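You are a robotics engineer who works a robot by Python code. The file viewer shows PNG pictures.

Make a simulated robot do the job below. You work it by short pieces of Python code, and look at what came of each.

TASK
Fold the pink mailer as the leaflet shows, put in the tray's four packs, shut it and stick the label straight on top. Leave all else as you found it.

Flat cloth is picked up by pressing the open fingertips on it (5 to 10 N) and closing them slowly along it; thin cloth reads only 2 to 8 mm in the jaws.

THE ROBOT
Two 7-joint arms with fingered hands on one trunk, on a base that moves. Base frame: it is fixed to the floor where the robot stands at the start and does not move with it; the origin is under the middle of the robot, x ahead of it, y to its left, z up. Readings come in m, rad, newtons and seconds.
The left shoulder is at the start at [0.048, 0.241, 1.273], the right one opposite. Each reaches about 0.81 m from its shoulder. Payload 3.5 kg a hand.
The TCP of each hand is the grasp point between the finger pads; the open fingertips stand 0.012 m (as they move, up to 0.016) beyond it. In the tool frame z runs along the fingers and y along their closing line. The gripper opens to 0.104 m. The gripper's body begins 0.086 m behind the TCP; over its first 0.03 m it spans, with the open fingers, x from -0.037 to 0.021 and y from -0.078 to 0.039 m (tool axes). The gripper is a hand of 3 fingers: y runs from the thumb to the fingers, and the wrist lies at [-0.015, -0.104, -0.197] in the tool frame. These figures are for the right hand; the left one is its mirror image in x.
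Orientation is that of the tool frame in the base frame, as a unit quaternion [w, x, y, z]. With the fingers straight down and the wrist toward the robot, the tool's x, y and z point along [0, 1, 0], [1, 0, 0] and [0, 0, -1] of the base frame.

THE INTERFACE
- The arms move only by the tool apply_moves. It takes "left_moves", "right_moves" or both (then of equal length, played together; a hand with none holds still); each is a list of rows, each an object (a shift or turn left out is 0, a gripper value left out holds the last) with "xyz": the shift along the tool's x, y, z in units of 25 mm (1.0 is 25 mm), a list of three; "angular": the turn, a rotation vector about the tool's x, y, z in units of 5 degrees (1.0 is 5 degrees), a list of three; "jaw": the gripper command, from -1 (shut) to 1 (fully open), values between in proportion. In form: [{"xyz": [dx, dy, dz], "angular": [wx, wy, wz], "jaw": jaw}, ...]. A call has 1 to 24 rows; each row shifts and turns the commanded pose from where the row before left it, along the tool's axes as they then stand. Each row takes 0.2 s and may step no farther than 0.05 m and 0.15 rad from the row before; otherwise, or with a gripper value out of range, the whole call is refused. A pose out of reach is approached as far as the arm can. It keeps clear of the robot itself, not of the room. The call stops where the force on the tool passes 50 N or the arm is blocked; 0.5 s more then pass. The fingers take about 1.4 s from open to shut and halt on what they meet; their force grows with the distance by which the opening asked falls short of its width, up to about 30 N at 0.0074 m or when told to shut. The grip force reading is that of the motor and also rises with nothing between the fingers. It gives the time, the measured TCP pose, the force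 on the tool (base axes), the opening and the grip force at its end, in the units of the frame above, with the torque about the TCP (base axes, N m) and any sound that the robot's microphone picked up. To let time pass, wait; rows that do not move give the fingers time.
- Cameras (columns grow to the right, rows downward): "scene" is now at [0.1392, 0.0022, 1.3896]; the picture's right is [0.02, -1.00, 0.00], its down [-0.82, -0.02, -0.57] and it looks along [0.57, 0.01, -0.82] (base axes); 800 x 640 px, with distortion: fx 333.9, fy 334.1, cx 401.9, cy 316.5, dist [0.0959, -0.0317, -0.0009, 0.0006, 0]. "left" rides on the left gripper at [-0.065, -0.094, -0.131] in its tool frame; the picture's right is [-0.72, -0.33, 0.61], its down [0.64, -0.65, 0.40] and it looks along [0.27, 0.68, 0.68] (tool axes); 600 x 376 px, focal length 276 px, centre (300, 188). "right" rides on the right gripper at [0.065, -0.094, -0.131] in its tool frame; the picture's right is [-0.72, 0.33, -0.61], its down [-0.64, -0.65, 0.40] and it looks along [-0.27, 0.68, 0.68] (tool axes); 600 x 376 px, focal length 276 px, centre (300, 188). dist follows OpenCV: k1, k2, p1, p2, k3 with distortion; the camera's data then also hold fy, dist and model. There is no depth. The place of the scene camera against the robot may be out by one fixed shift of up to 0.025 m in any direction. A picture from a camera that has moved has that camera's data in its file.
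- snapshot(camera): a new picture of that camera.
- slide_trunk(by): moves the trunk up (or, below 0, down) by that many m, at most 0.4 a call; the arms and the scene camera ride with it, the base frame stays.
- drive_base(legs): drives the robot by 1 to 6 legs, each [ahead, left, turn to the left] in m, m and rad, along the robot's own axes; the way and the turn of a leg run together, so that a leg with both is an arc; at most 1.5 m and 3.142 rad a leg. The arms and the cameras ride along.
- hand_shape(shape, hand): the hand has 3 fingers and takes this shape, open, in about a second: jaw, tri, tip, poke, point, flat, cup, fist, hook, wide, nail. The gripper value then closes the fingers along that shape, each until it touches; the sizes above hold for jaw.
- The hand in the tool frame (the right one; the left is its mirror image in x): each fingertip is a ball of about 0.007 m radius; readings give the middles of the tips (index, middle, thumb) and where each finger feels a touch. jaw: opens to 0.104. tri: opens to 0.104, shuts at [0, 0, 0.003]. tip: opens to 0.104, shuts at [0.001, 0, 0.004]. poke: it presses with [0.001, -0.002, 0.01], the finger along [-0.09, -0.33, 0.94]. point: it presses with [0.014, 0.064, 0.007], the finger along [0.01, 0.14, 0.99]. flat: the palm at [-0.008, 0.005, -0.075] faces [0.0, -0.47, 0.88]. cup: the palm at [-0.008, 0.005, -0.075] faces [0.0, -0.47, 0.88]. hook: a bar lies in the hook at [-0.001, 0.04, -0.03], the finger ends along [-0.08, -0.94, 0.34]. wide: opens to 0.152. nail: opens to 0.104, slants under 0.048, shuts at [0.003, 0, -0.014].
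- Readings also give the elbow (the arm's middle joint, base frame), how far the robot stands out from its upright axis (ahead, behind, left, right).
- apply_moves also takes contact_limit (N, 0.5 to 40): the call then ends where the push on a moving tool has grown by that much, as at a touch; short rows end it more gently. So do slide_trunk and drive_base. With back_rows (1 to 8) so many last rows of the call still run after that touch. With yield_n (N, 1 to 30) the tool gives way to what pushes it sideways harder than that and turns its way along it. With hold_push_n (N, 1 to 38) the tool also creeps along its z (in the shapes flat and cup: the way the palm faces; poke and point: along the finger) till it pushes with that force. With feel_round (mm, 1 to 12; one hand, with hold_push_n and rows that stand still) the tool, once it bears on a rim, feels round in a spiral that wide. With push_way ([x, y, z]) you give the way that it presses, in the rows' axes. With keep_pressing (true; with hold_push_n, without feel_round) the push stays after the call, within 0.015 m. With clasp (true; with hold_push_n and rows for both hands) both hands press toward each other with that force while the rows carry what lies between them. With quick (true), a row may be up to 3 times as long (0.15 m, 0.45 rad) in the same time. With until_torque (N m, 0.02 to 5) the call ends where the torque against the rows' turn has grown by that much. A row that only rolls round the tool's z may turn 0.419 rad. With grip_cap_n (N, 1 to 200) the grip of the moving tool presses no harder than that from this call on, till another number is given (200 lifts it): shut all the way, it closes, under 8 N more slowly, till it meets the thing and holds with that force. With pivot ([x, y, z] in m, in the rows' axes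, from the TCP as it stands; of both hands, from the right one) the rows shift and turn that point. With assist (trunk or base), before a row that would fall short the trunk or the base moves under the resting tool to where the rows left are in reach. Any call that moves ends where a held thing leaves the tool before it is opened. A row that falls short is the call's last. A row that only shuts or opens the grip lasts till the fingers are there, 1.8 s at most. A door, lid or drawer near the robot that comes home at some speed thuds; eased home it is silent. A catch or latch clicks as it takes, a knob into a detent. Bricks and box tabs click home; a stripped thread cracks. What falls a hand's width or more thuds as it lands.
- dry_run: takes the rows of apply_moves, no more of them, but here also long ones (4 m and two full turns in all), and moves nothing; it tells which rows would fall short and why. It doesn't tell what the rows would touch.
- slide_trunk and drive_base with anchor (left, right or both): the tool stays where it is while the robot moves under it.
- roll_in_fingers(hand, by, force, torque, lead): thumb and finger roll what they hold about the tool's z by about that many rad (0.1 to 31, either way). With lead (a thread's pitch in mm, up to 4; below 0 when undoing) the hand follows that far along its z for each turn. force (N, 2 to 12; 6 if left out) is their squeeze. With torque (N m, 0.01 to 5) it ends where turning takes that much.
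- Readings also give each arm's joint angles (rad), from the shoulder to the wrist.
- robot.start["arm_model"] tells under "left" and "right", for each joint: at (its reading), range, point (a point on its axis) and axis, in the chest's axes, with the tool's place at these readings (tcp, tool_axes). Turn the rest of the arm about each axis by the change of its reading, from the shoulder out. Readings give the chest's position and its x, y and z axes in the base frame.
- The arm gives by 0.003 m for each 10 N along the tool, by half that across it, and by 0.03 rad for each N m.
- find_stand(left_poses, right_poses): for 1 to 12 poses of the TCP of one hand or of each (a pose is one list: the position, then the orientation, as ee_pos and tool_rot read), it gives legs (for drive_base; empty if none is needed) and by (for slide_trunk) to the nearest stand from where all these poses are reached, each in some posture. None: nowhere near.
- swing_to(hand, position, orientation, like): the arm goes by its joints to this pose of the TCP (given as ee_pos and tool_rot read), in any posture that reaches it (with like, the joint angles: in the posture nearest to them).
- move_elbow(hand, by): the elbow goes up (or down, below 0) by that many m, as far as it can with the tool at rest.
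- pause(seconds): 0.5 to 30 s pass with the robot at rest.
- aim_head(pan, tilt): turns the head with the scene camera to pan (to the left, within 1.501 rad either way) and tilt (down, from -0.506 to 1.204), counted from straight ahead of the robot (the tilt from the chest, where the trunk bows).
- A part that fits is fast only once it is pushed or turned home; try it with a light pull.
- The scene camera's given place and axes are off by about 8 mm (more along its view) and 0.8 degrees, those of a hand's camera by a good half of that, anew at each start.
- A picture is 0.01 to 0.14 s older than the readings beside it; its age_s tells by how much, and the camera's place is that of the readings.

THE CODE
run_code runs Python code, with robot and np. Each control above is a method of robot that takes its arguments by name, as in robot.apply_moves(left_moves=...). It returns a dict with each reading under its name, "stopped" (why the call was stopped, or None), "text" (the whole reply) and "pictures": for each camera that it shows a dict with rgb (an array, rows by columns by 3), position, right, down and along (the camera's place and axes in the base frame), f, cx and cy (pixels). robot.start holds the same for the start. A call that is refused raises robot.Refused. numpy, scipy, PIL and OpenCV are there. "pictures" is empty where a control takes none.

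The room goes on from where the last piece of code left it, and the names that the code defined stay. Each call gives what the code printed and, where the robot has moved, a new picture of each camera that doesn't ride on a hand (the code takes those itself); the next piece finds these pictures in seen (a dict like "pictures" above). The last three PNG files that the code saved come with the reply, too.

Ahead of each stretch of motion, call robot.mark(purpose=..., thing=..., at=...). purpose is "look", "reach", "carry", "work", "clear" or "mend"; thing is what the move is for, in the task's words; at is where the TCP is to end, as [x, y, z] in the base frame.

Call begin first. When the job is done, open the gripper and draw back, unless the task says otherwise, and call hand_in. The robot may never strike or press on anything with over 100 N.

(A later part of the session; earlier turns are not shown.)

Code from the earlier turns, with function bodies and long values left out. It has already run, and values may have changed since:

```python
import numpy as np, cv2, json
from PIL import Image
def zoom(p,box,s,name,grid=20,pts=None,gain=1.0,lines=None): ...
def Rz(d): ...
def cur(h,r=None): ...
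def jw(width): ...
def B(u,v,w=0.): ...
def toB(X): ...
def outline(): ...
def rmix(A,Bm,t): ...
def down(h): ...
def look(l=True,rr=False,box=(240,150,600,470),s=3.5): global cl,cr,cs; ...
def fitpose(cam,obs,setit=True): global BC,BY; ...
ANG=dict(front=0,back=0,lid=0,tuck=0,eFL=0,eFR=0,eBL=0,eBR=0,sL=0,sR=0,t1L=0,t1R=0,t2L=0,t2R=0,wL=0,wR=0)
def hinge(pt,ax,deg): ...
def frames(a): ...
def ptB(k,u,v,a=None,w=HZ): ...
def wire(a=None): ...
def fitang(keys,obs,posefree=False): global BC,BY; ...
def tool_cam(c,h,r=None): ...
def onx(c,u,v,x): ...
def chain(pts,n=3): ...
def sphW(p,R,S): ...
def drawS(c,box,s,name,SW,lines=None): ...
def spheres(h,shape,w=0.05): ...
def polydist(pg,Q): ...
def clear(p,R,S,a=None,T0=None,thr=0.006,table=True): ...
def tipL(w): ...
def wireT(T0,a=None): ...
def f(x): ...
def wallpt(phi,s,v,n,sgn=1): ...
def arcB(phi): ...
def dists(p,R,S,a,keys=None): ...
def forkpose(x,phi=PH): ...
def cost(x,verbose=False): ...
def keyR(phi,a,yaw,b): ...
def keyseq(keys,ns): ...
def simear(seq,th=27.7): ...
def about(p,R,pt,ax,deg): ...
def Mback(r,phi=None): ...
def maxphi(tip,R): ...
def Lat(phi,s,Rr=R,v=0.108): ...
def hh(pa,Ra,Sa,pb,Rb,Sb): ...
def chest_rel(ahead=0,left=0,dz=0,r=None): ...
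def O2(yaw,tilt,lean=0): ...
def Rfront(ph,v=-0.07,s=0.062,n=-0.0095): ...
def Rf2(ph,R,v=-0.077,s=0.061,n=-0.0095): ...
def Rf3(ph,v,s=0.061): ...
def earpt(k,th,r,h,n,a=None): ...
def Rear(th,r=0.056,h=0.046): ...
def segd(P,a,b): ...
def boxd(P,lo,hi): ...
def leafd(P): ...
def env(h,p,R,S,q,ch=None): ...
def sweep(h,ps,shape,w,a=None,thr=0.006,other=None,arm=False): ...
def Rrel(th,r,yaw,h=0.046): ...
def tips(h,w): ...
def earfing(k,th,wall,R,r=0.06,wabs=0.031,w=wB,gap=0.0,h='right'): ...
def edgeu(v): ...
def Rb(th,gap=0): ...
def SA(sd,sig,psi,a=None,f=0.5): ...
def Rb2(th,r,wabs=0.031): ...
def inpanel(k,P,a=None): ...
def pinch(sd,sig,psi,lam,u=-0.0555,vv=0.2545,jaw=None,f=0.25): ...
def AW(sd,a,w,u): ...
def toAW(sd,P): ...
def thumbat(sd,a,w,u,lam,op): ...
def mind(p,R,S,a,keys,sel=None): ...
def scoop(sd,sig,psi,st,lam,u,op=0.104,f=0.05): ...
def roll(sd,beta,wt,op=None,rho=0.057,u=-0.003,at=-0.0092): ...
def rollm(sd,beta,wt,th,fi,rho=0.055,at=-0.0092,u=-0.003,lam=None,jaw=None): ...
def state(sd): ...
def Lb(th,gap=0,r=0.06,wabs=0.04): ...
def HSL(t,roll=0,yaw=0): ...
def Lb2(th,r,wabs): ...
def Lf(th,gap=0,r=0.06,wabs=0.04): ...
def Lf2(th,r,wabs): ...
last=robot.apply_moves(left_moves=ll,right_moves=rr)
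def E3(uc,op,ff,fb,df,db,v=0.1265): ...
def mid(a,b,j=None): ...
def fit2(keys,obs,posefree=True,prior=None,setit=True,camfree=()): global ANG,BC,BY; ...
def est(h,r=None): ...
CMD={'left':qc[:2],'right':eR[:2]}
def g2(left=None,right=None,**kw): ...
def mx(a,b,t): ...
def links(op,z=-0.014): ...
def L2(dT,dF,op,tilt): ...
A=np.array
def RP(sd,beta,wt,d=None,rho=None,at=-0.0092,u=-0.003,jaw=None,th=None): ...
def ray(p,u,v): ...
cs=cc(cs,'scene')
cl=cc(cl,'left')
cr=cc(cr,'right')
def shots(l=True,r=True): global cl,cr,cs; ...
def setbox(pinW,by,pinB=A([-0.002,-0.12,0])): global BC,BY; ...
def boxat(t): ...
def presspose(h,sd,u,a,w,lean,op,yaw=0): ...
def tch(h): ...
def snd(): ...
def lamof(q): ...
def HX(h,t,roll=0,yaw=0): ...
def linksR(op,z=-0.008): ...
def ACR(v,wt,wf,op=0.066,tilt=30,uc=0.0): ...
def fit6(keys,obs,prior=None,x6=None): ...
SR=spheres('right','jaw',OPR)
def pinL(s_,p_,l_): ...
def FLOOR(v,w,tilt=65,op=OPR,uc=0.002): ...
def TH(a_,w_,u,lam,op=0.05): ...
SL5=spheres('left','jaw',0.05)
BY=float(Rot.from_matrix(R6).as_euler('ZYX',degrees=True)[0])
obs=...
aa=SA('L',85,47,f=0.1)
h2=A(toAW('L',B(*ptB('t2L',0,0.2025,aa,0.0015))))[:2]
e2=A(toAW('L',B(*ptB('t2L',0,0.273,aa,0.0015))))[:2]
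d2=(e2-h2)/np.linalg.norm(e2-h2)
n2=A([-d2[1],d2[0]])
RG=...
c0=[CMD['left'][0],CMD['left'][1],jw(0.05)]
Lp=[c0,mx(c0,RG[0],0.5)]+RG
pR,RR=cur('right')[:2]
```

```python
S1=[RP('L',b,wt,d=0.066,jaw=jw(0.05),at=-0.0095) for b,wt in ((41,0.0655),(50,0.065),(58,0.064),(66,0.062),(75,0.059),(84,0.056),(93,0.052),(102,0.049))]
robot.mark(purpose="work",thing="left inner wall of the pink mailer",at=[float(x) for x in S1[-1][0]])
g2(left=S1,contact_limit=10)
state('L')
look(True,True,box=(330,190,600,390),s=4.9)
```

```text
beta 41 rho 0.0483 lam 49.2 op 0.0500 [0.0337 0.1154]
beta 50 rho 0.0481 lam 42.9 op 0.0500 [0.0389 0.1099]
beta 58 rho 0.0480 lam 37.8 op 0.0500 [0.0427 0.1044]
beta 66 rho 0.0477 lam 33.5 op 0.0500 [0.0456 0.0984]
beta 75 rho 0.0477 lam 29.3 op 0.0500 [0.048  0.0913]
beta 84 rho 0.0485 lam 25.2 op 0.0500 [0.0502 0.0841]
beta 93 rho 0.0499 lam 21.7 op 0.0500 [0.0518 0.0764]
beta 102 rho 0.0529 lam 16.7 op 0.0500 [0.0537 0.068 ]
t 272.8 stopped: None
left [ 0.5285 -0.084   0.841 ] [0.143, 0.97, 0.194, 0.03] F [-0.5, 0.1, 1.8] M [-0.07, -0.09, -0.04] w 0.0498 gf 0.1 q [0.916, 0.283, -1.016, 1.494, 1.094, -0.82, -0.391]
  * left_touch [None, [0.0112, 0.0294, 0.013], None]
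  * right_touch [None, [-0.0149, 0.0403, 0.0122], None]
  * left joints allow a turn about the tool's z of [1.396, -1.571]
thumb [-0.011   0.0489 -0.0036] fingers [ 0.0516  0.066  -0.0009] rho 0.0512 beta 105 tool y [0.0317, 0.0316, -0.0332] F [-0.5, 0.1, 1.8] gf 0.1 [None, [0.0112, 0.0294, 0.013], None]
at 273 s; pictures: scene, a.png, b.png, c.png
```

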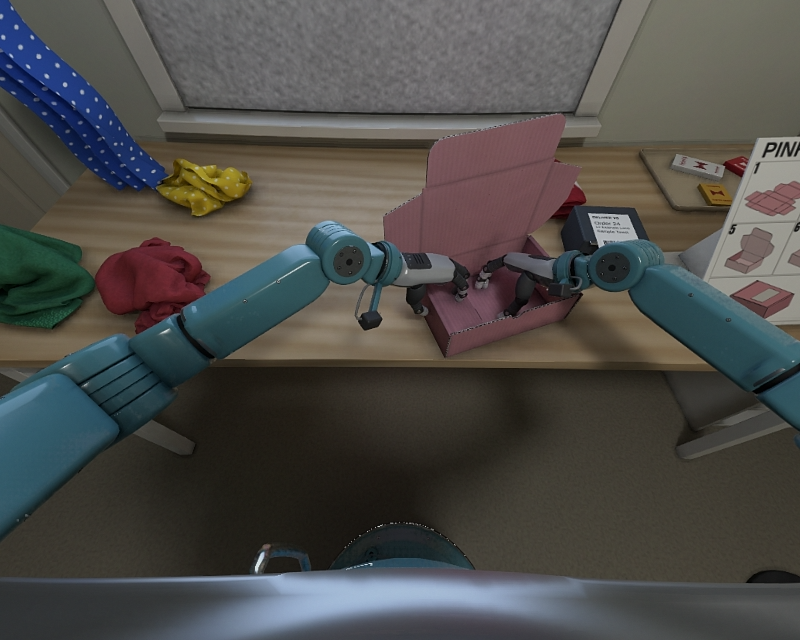

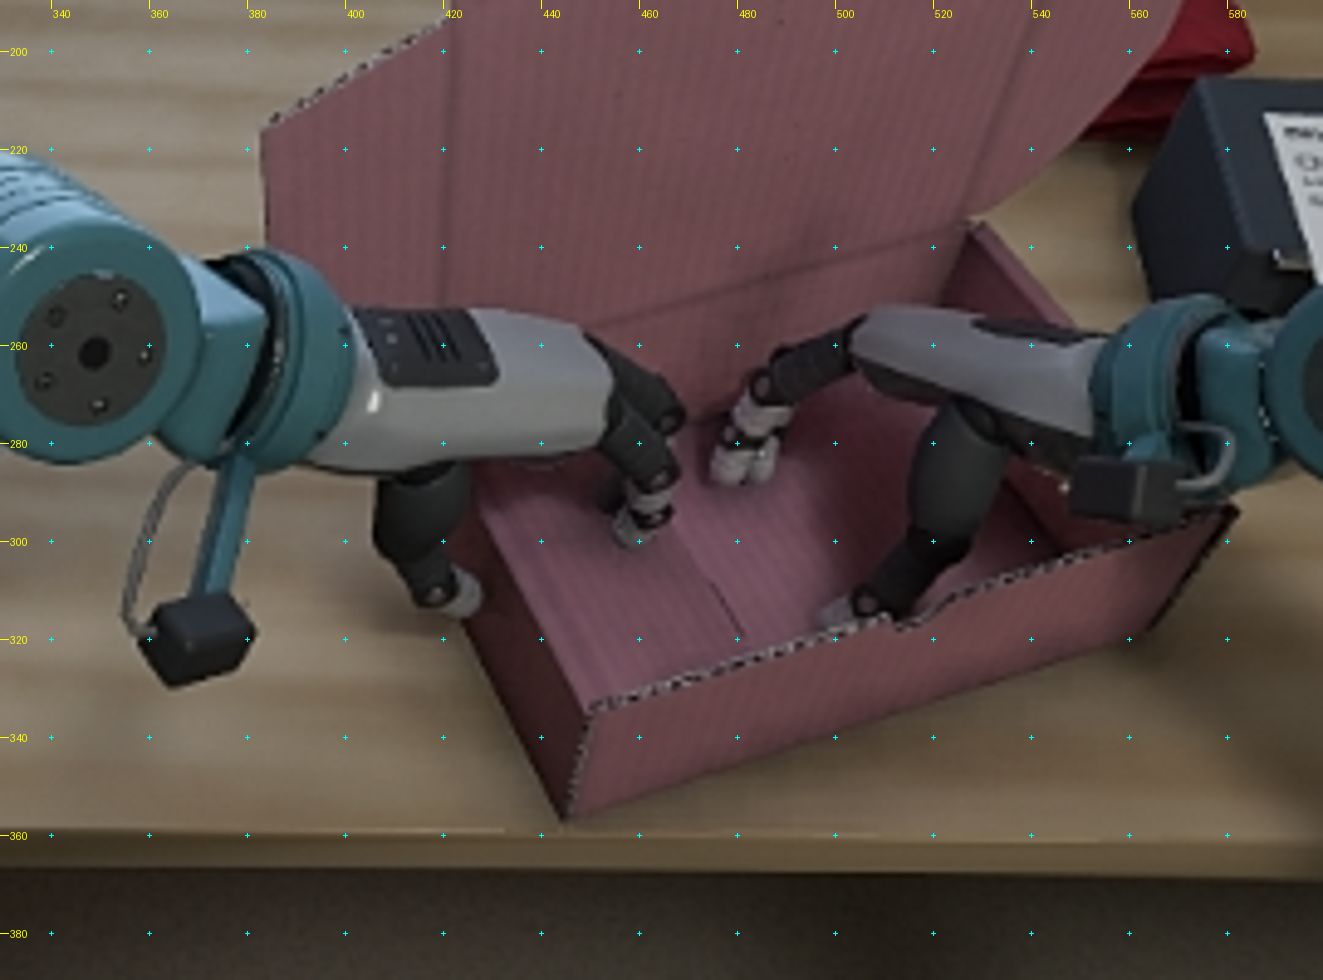

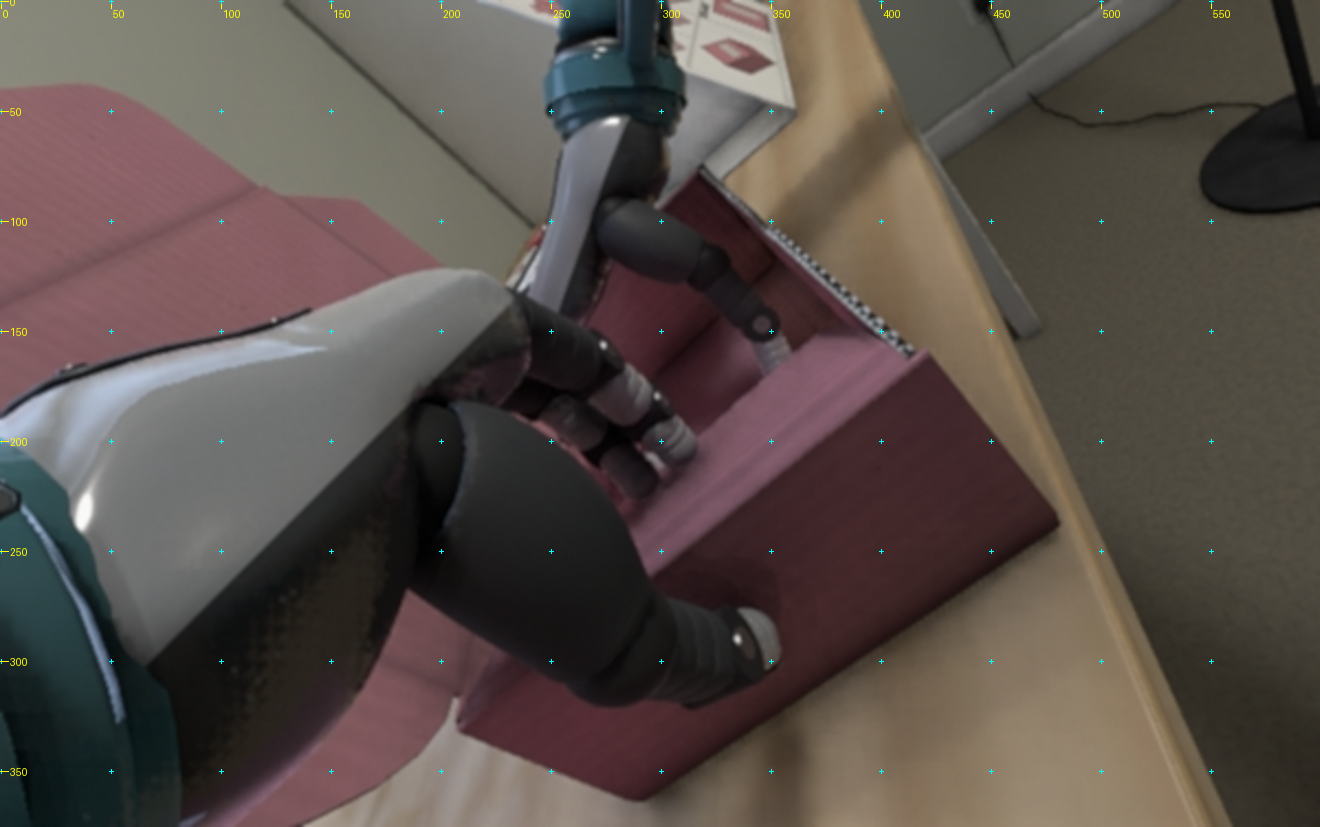

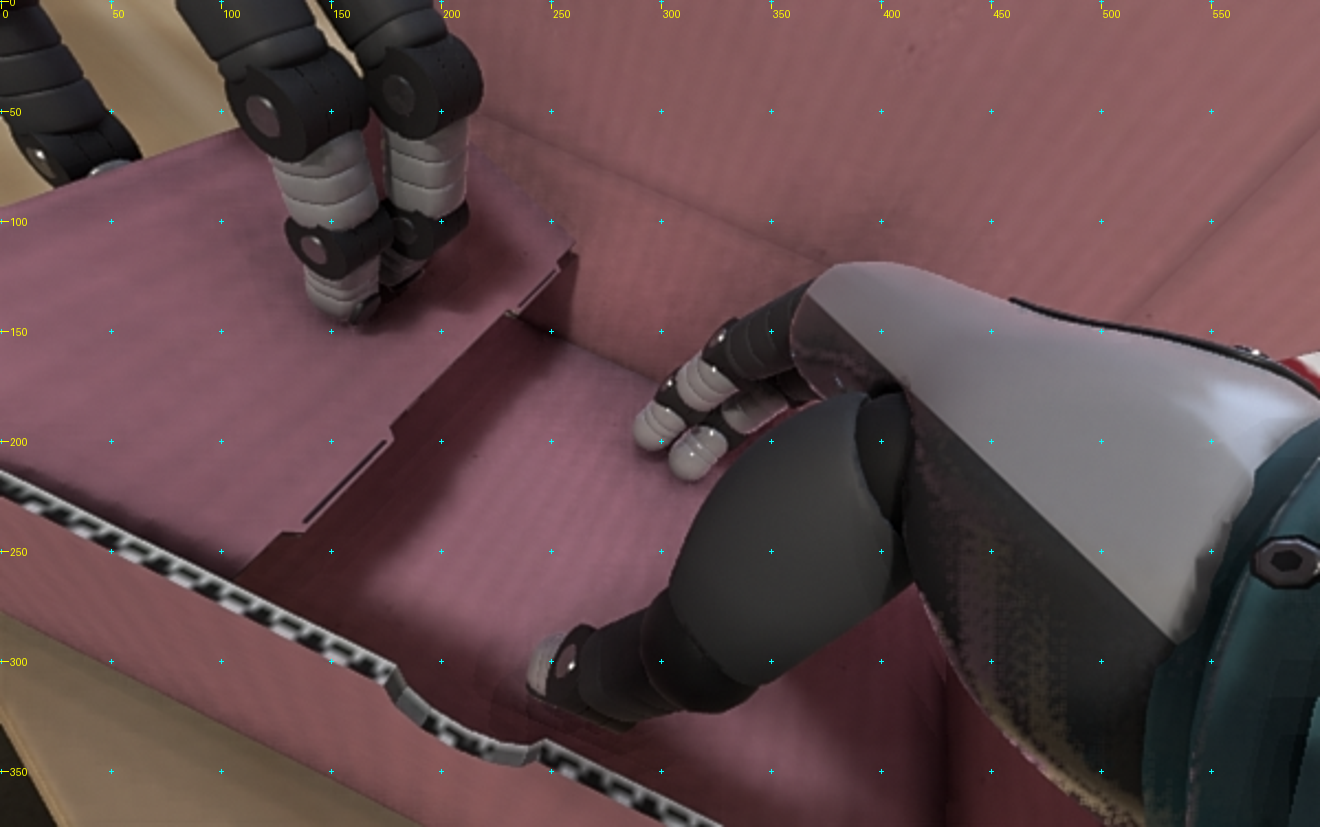

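```python
def RF(F,wt,at=-0.0098,u=-0.003,jaw=None):
    dd=A(F)-A([at,wt]); d=np.linalg.norm(dd); lam=np.degrees(np.arctan2(dd[1],dd[0]))
    o=thumbat('L',at,wt,u,lam,d-0.016); print('lam %.1f op %.4f'%(lam,d-0.016))
    return [o[0],o[1],jw(d-0.016) if jaw is None else jaw]
S2=[RF(F,wt) for F,wt in (((0.053,0.059),0.046),((0.0508,0.0506),0.042),((0.0464,0.0426),0.037),((0.0405,0.0355),0.032),((0.034,0.030),0.028),((0.028,0.0265),0.025))]
g2(left=S2+[S2[-1]]*2,contact_limit=15,grip_cap_n=20)
snd(); state('L')
look(True,True,box=(330,190,600,390),s=4.9)
```

```text
lam 11.7 op 0.0481
lam 8.1 op 0.0452
lam 5.7 op 0.0405
lam 4.0 op 0.0344
lam 2.6 op 0.0278
lam 2.3 op 0.0218
t 275.4 stopped: None
left [ 0.5233 -0.0756  0.8124] [0.02, 0.981, 0.193, 0.003] F [1.3, -0.5, 3.8] M [-0.08, -0.03, 0.05] w 0.0265 gf 14.6 q [1.005, 0.199, -1.1, 1.374, 1.021, -1.007, -0.3]
  * left_mean force [1.03, -1.38, 3.06]
  * left_touch [[-0.0054, 0.0154, 0.0046], [0.0103, 0.0149, 0.0056], [-0.0006, -0.0121, 0.0018]]
  * right_mean force [0.54, -1.32, 8.78]
  * right_touch [None, [-0.0145, 0.04, 0.0122], None]
  * left joints allow a turn about the tool's z of [0.873, -1.92]
SOUND: []
thumb [-0.0051  0.0295 -0.006 ] fingers [ 0.0311  0.0296 -0.003 ] rho 0.0574 beta 149 tool y [0.0205, 0.021, -0.0155] F [1.3, -0.5, 3.8] gf 14.6 [[-0.0054, 0.0154, 0.0046], [0.0103, 0.0149, 0.0056], [-0.0006, -0.0121, 0.0018]]
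at 275 s; pictures: scene, a.png, b.png, c.png
```

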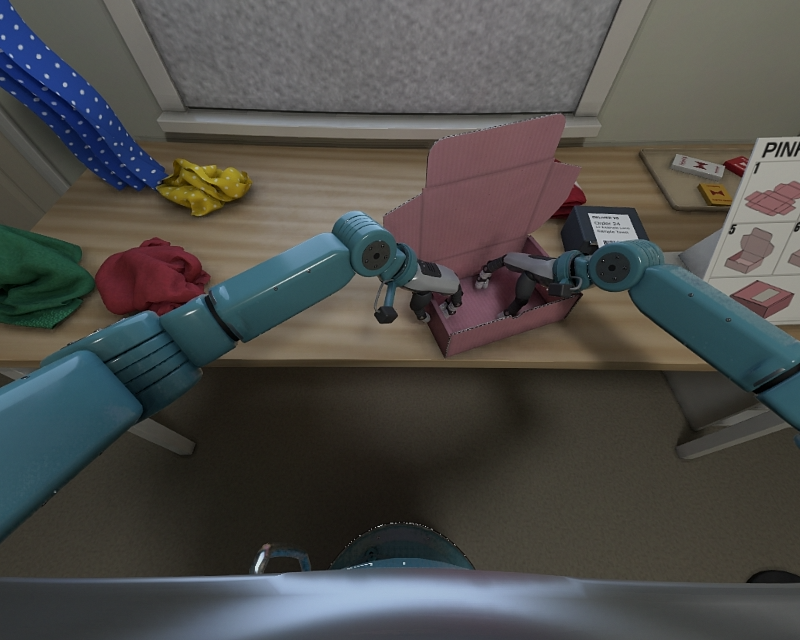

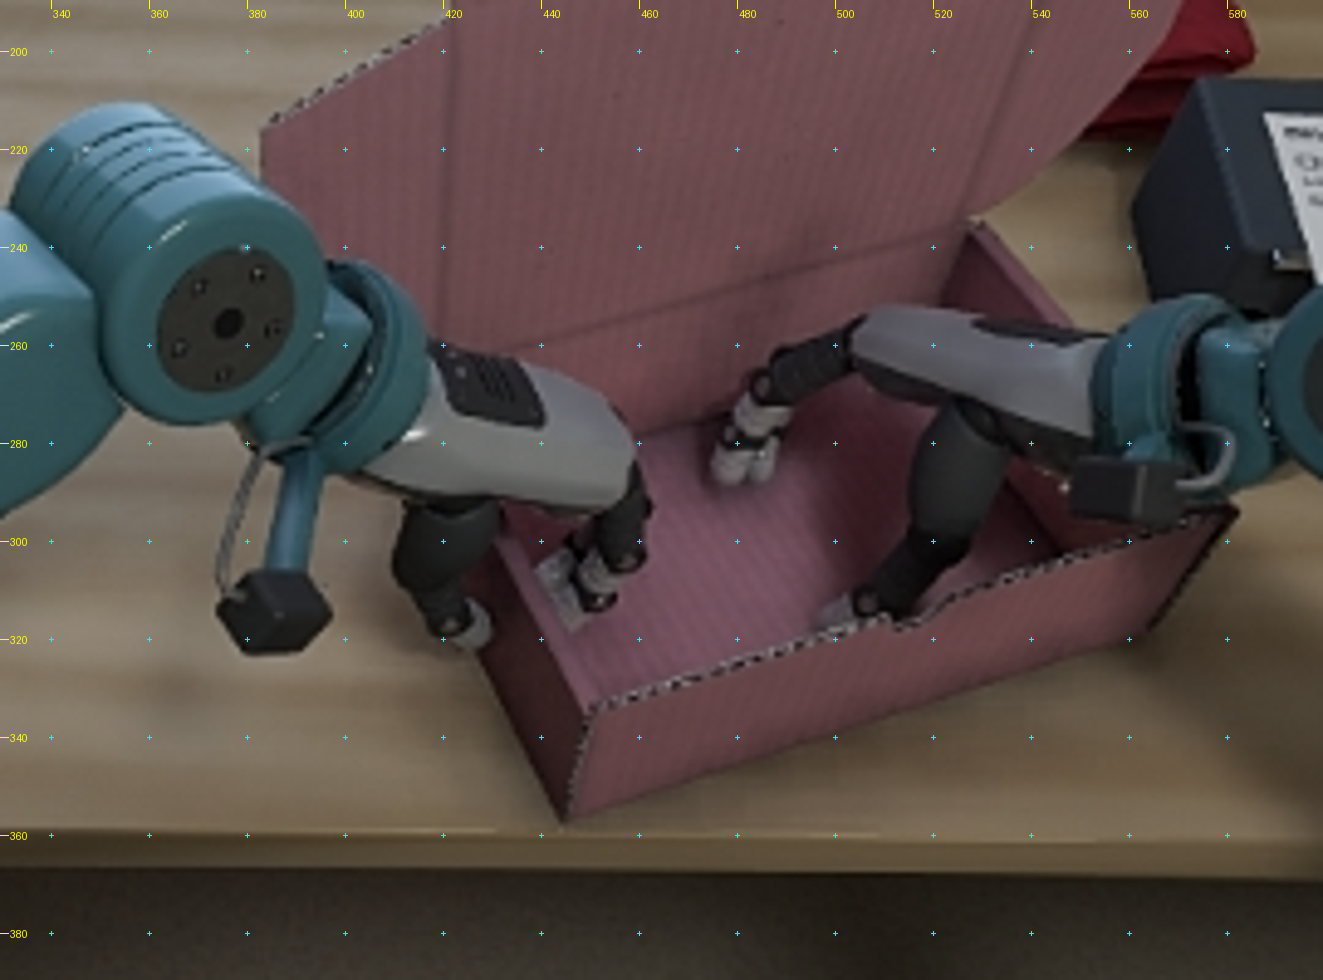

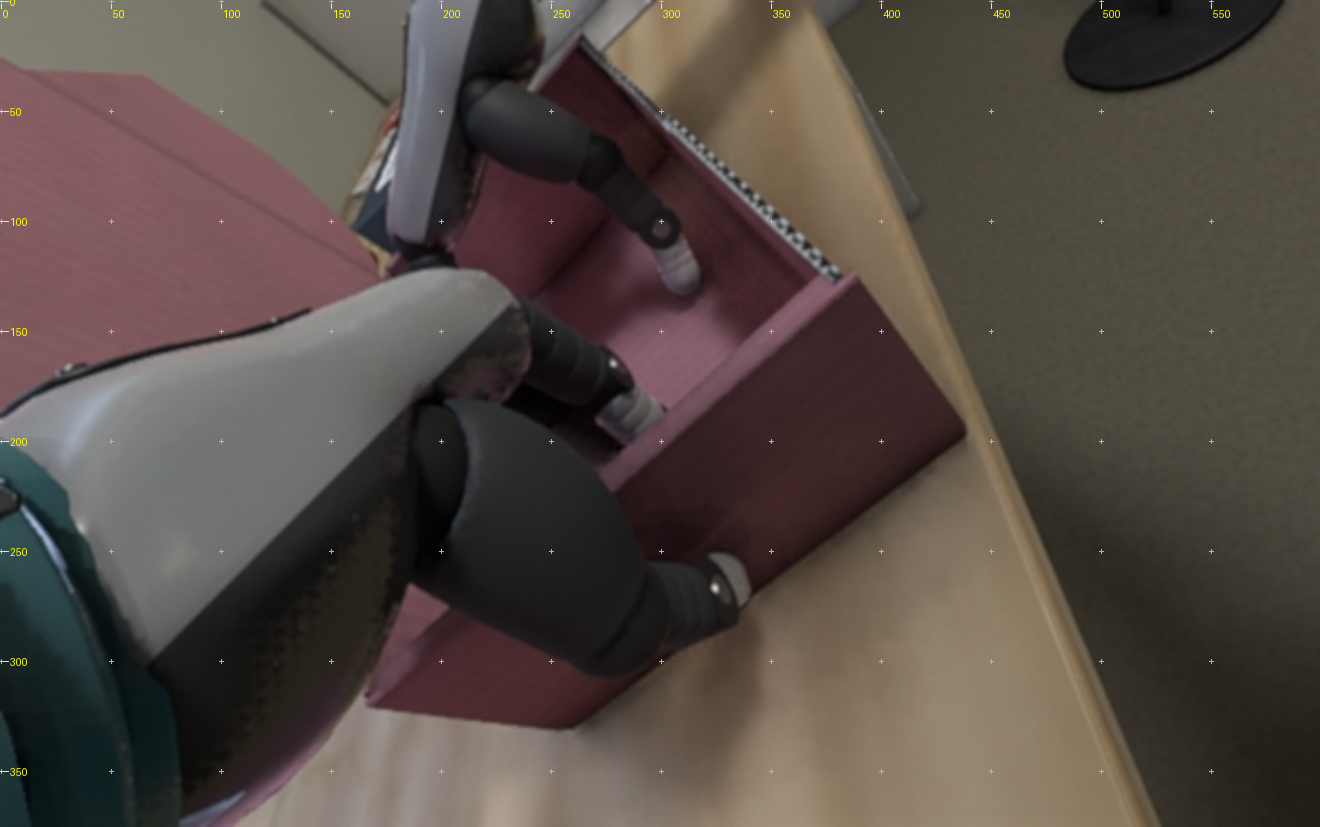

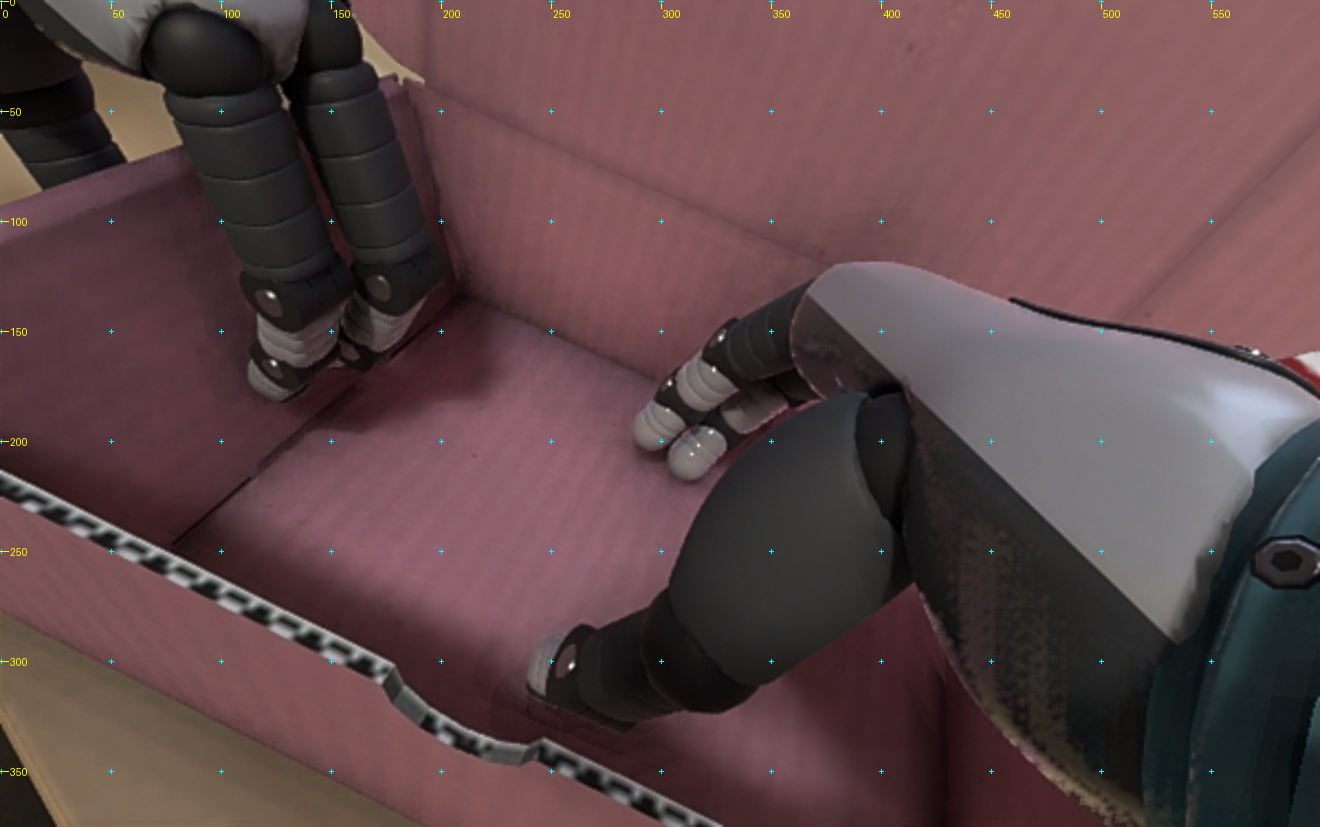

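```python
o=thumbat('L',-0.0085,0.024,-0.003,9,0.006); P3=[o[0],o[1],-1]
c0=[CMD['left'][0],CMD['left'][1],-1]; print(toAW('L',c0[0]),toAW('L',P3[0]))
g2(left=[mx(c0,P3,t) for t in (0.1,0.25,0.4,0.55,0.7,0.85,1.0,1.0,1.0,1.0)],grip_cap_n=200)
snd(); state('L')
look(True,True,box=(330,190,600,390),s=4.9)
```

```text
[ 0.009   0.0287 -0.003 ] [ 0.0019  0.0287 -0.003 ]
t 277.9 stopped: None
left [ 0.52   -0.0685  0.8083] [0.078, 0.978, 0.192, 0.014] F [-2.9, 1.2, 4.2] M [-0.01, 0.05, 0.01] w 0.014 gf 29.6 q [0.932, 0.269, -1.061, 1.442, 1.058, -0.899, -0.367]
  * left_mean force [-1.32, 1.71, 3.67]
  * left_touch [[-0.0038, 0.0067, 0.0019], [0.0107, 0.0067, 0.0012], [-0.0004, -0.0029, -0.0001]]
  * right_mean force [0.48, -0.53, 8.66]
  * right_touch [None, [-0.0142, 0.04, 0.0115], None]
  * left joints allow a turn about the tool's z of [1.222, -1.745]
SOUND: []
thumb [-0.0043  0.0276 -0.0054] fingers [ 0.0139  0.0275 -0.0024] rho 0.0529 beta 167 tool y [0.0105, 0.0119, -0.0068] F [-2.9, 1.2, 4.2] gf 29.6 [[-0.0038, 0.0067, 0.0019], [0.0107, 0.0067, 0.0012], [-0.0004, -0.0029, -0.0001]]
at 278 s; pictures: scene, a.png, b.png, c.png
```

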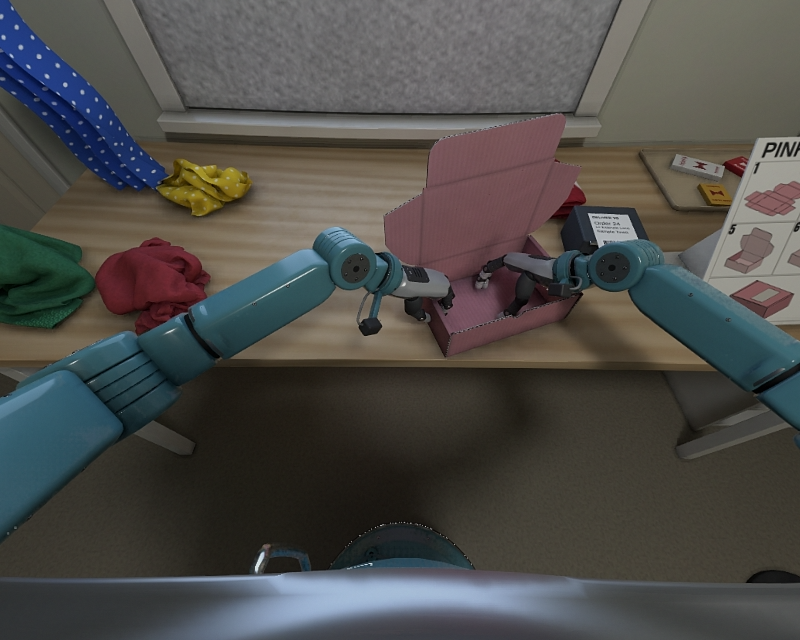

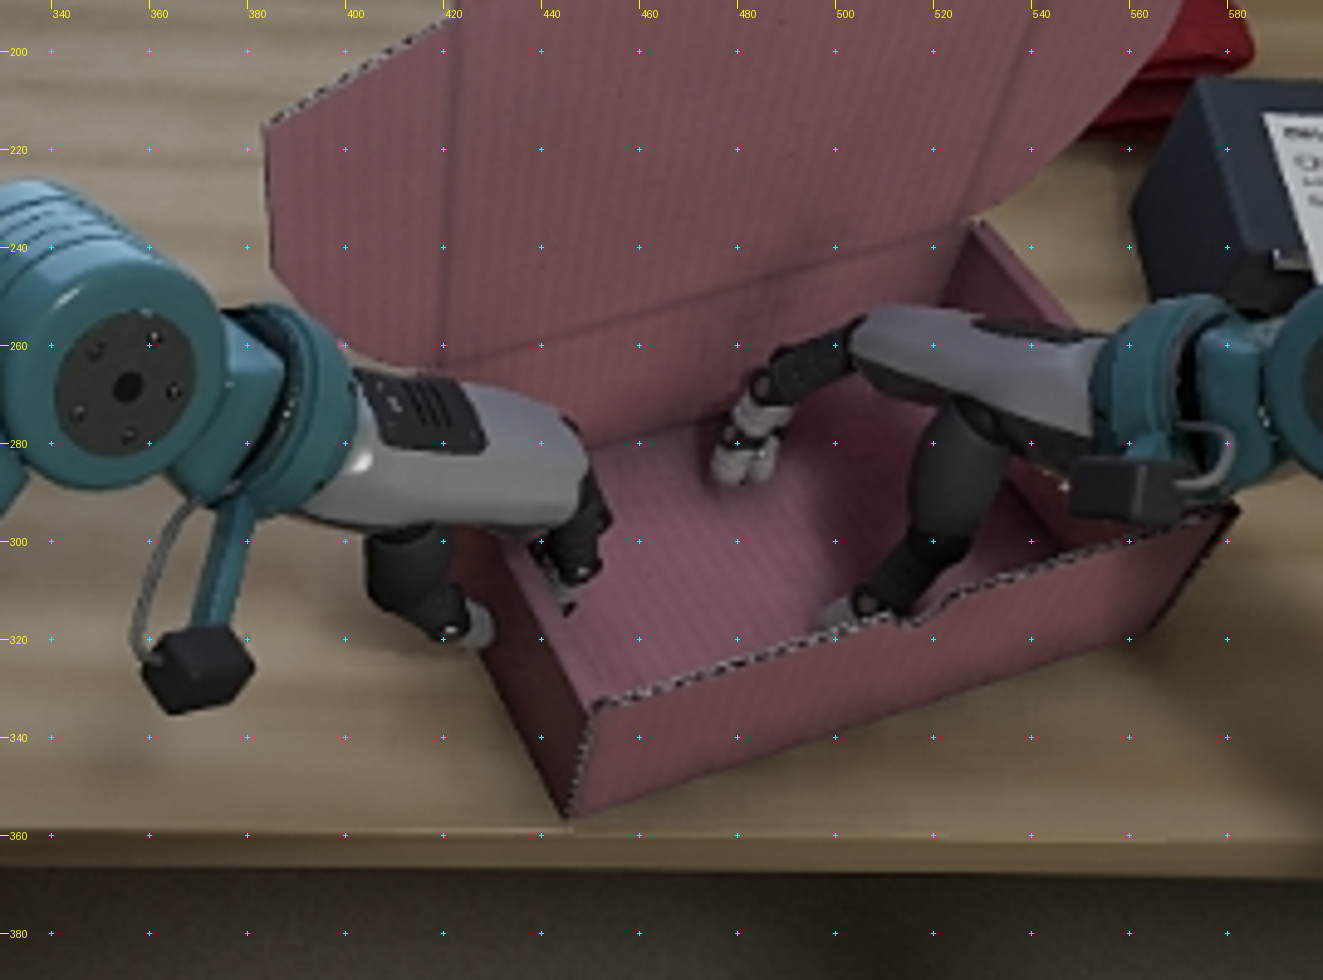

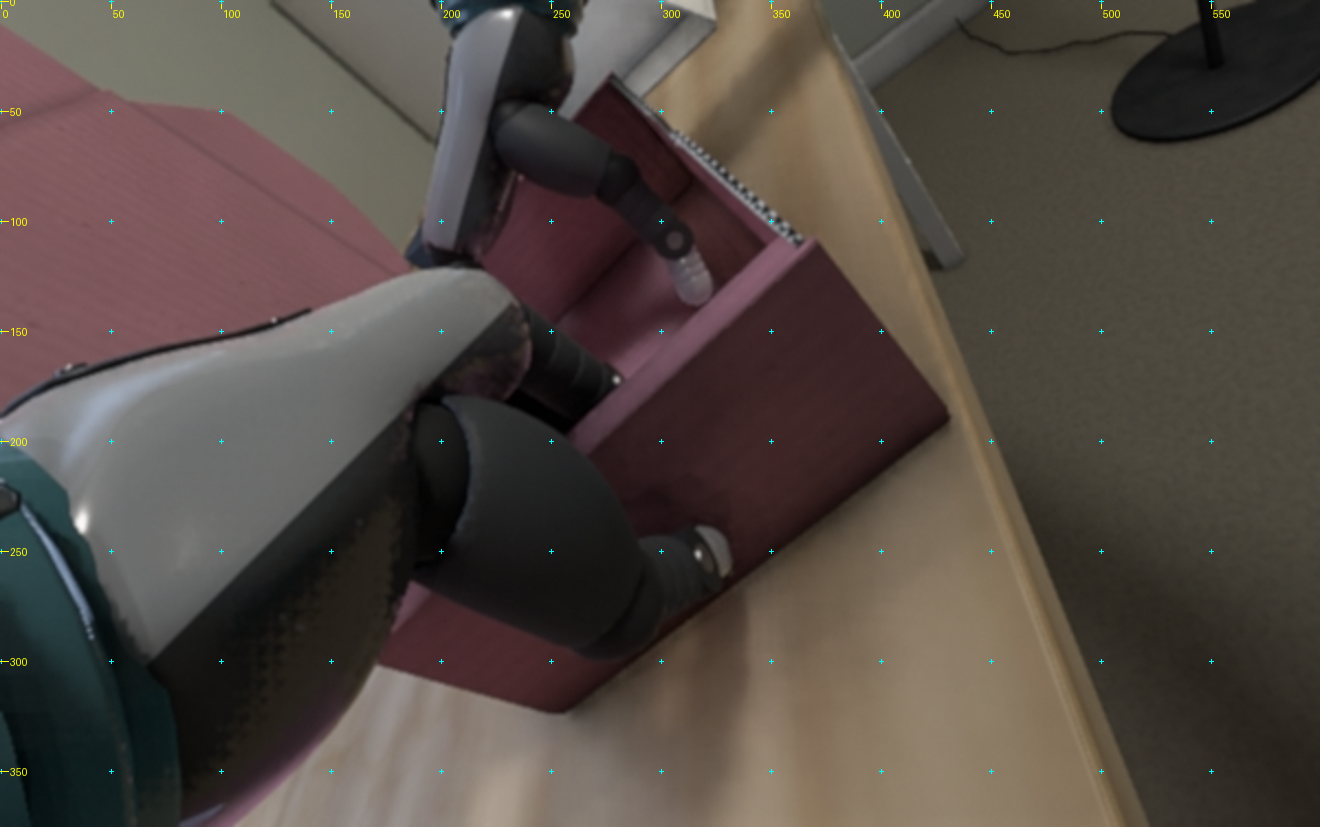

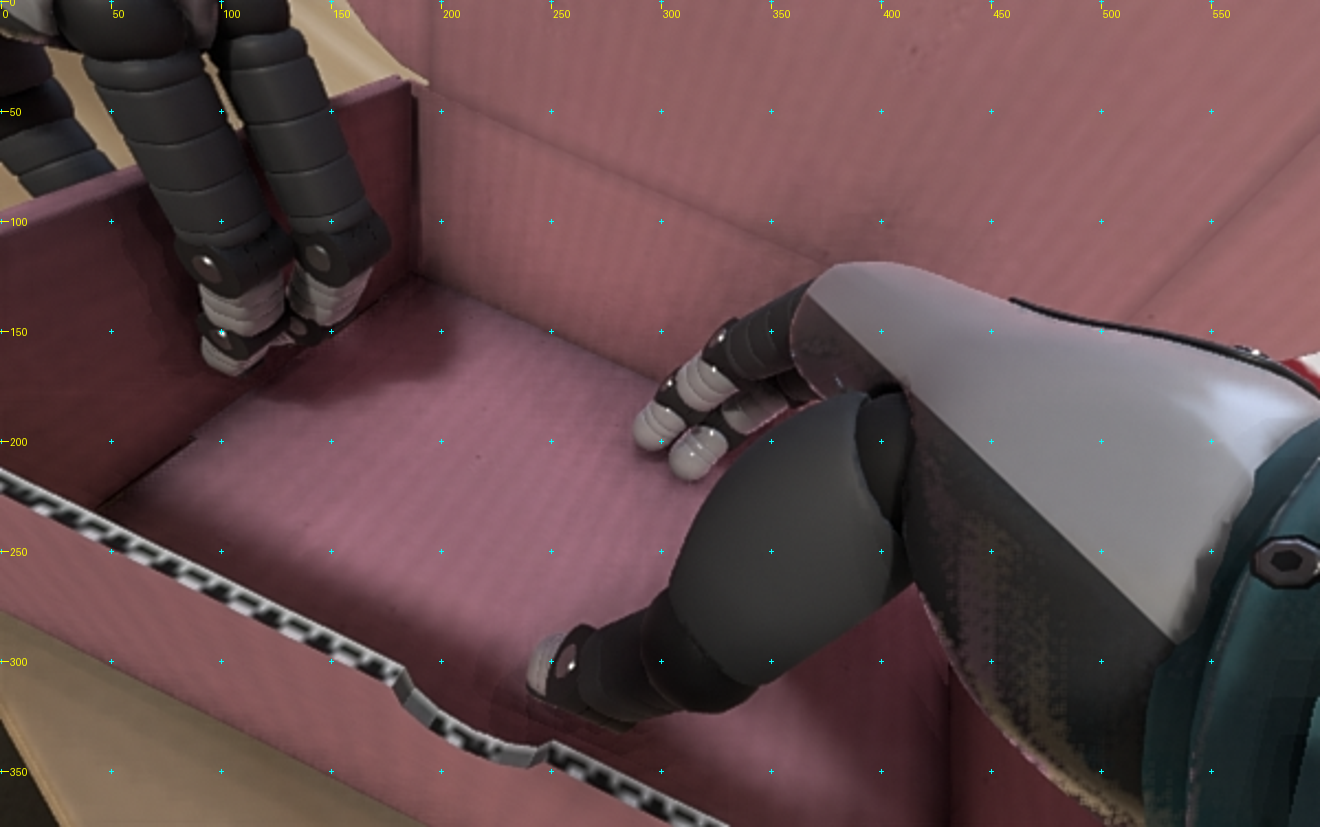

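```python
pL,RL=CMD['left']
thc=toB(cur('left')[0]+cur('left')[1]@A(last['left_touch'][2]))
P5=about(pL,RL,thc,[1,0,0],14); P5=[P5[0]+A([0,0,-0.001]),P5[1],-1]; c0=[pL,RL,-1]
print((Rz(BY).T@P5[1]).round(2).T)
g2(left=[mx(c0,P5,t) for t in (0.2,0.4,0.6,0.8,1.0,1.0,1.0)],grip_cap_n=12)
snd(); state('L')
shots()
zoom(cr,(0,10,260,260),4,'a.png',grid=10,gain=2.0)
zoom(cl,(200,60,460,330),3.7,'b.png',grid=10,gain=2.0)
```

```text
[[ 1.    0.    0.  ]
 [ 0.   -1.   -0.09]
 [ 0.    0.09 -1.  ]]
t 279.4 stopped: None
left [ 0.5211 -0.0699  0.8092] [-0.04, 0.98, 0.194, -0.009] F [-1.9, -1.6, 5.4] M [-0.07, -0.01, -0.01] w 0.0126 gf 12.2 q [1.058, 0.15, -1.131, 1.318, 0.998, -1.119, -0.258]
  * left_mean force [-1.48, -1.5, 5.43]
  * left_touch [[-0.0057, 0.0056, 0.0027], [0.0106, 0.0061, 0.002], [0.0005, -0.0041, 0.0006]]
  * right_mean force [0.45, -0.57, 8.39]
  * right_touch [None, [-0.0151, 0.0399, 0.0121], None]
  * left joints allow a turn about the tool's z of [0.873, -1.92]
  * heard click, click
SOUND: ['heard: click, click']
thumb [-0.0051  0.0284 -0.0055] fingers [ 0.014   0.0256 -0.0028] rho 0.0548 beta 167 tool y [0.0097, 0.0107, -0.0091] F [-1.9, -1.6, 5.4] gf 12.2 [[-0.0057, 0.0056, 0.0027], [0.0106, 0.0061, 0.002], [0.0005, -0.0041, 0.0006]]
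at 279 s; pictures: scene, a.png, b.png
```

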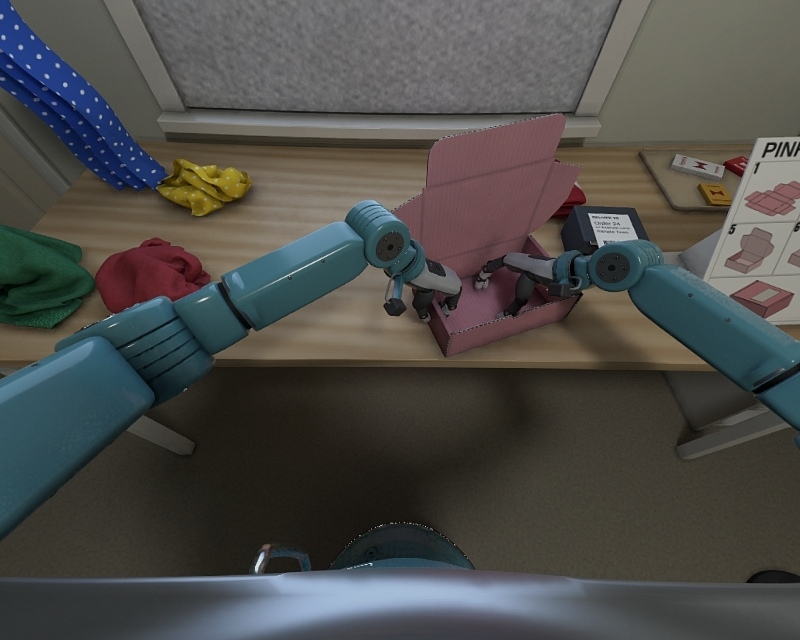

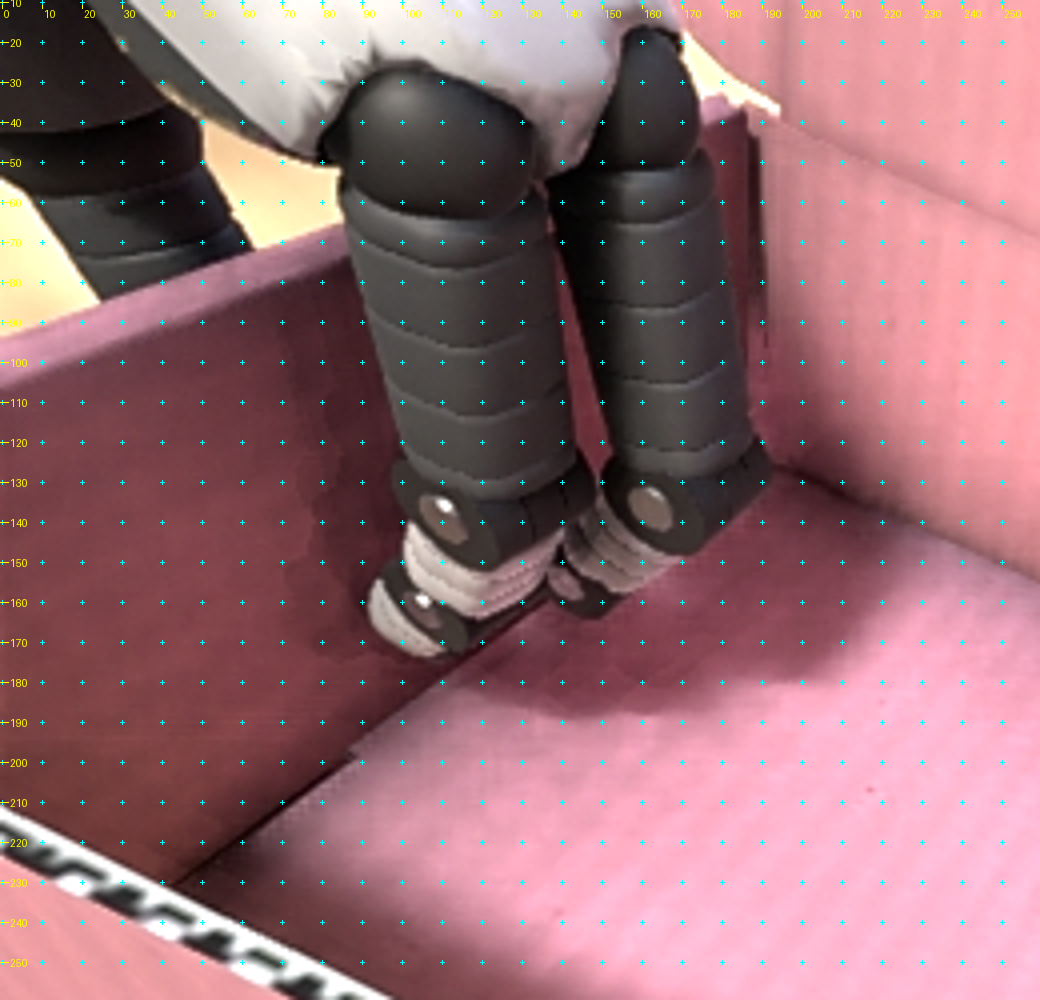

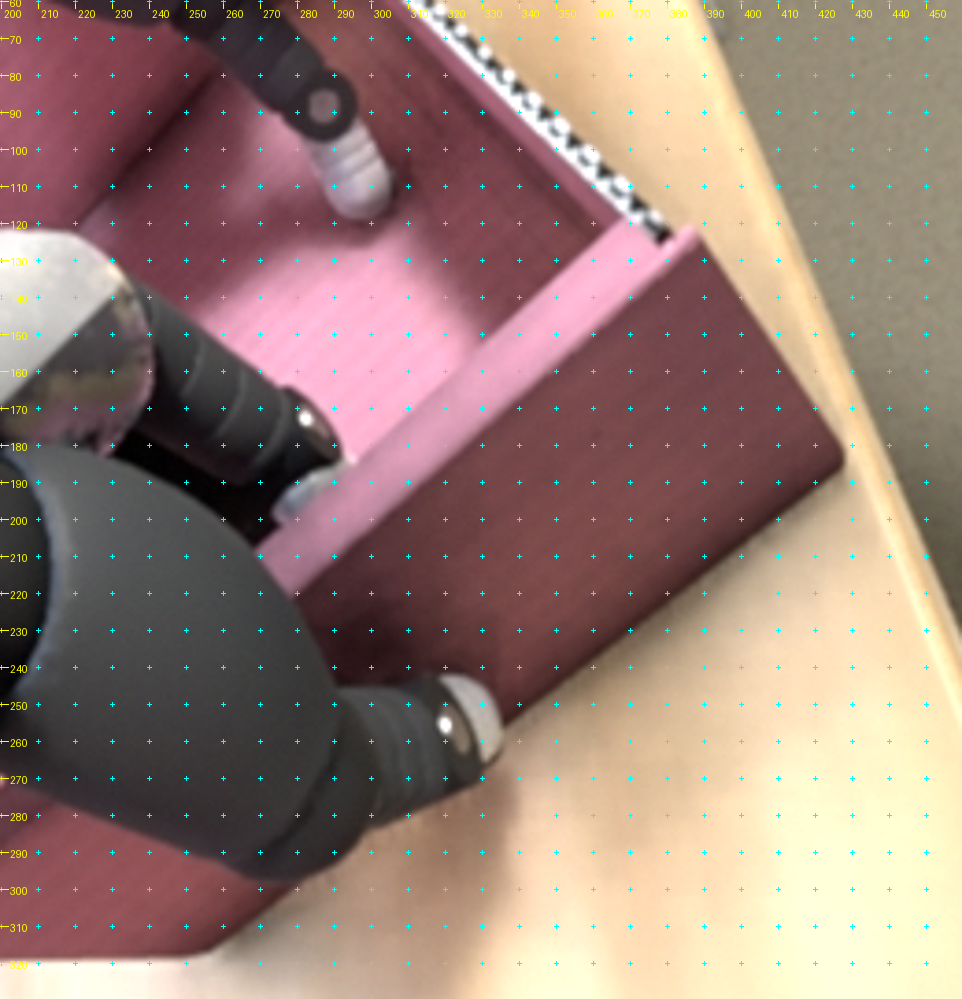

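```python
import inspect
shots()
Image.fromarray(cs['rgb']).resize((1400,1120),Image.BICUBIC).save('s.png')
Image.fromarray(cl['rgb']).resize((1200,752),Image.BICUBIC).save('l.png')
Image.fromarray(cr['rgb']).resize((1200,752),Image.BICUBIC).save('r.png')
```

```text
at 279 s; pictures: s.png, l.png, r.png
```

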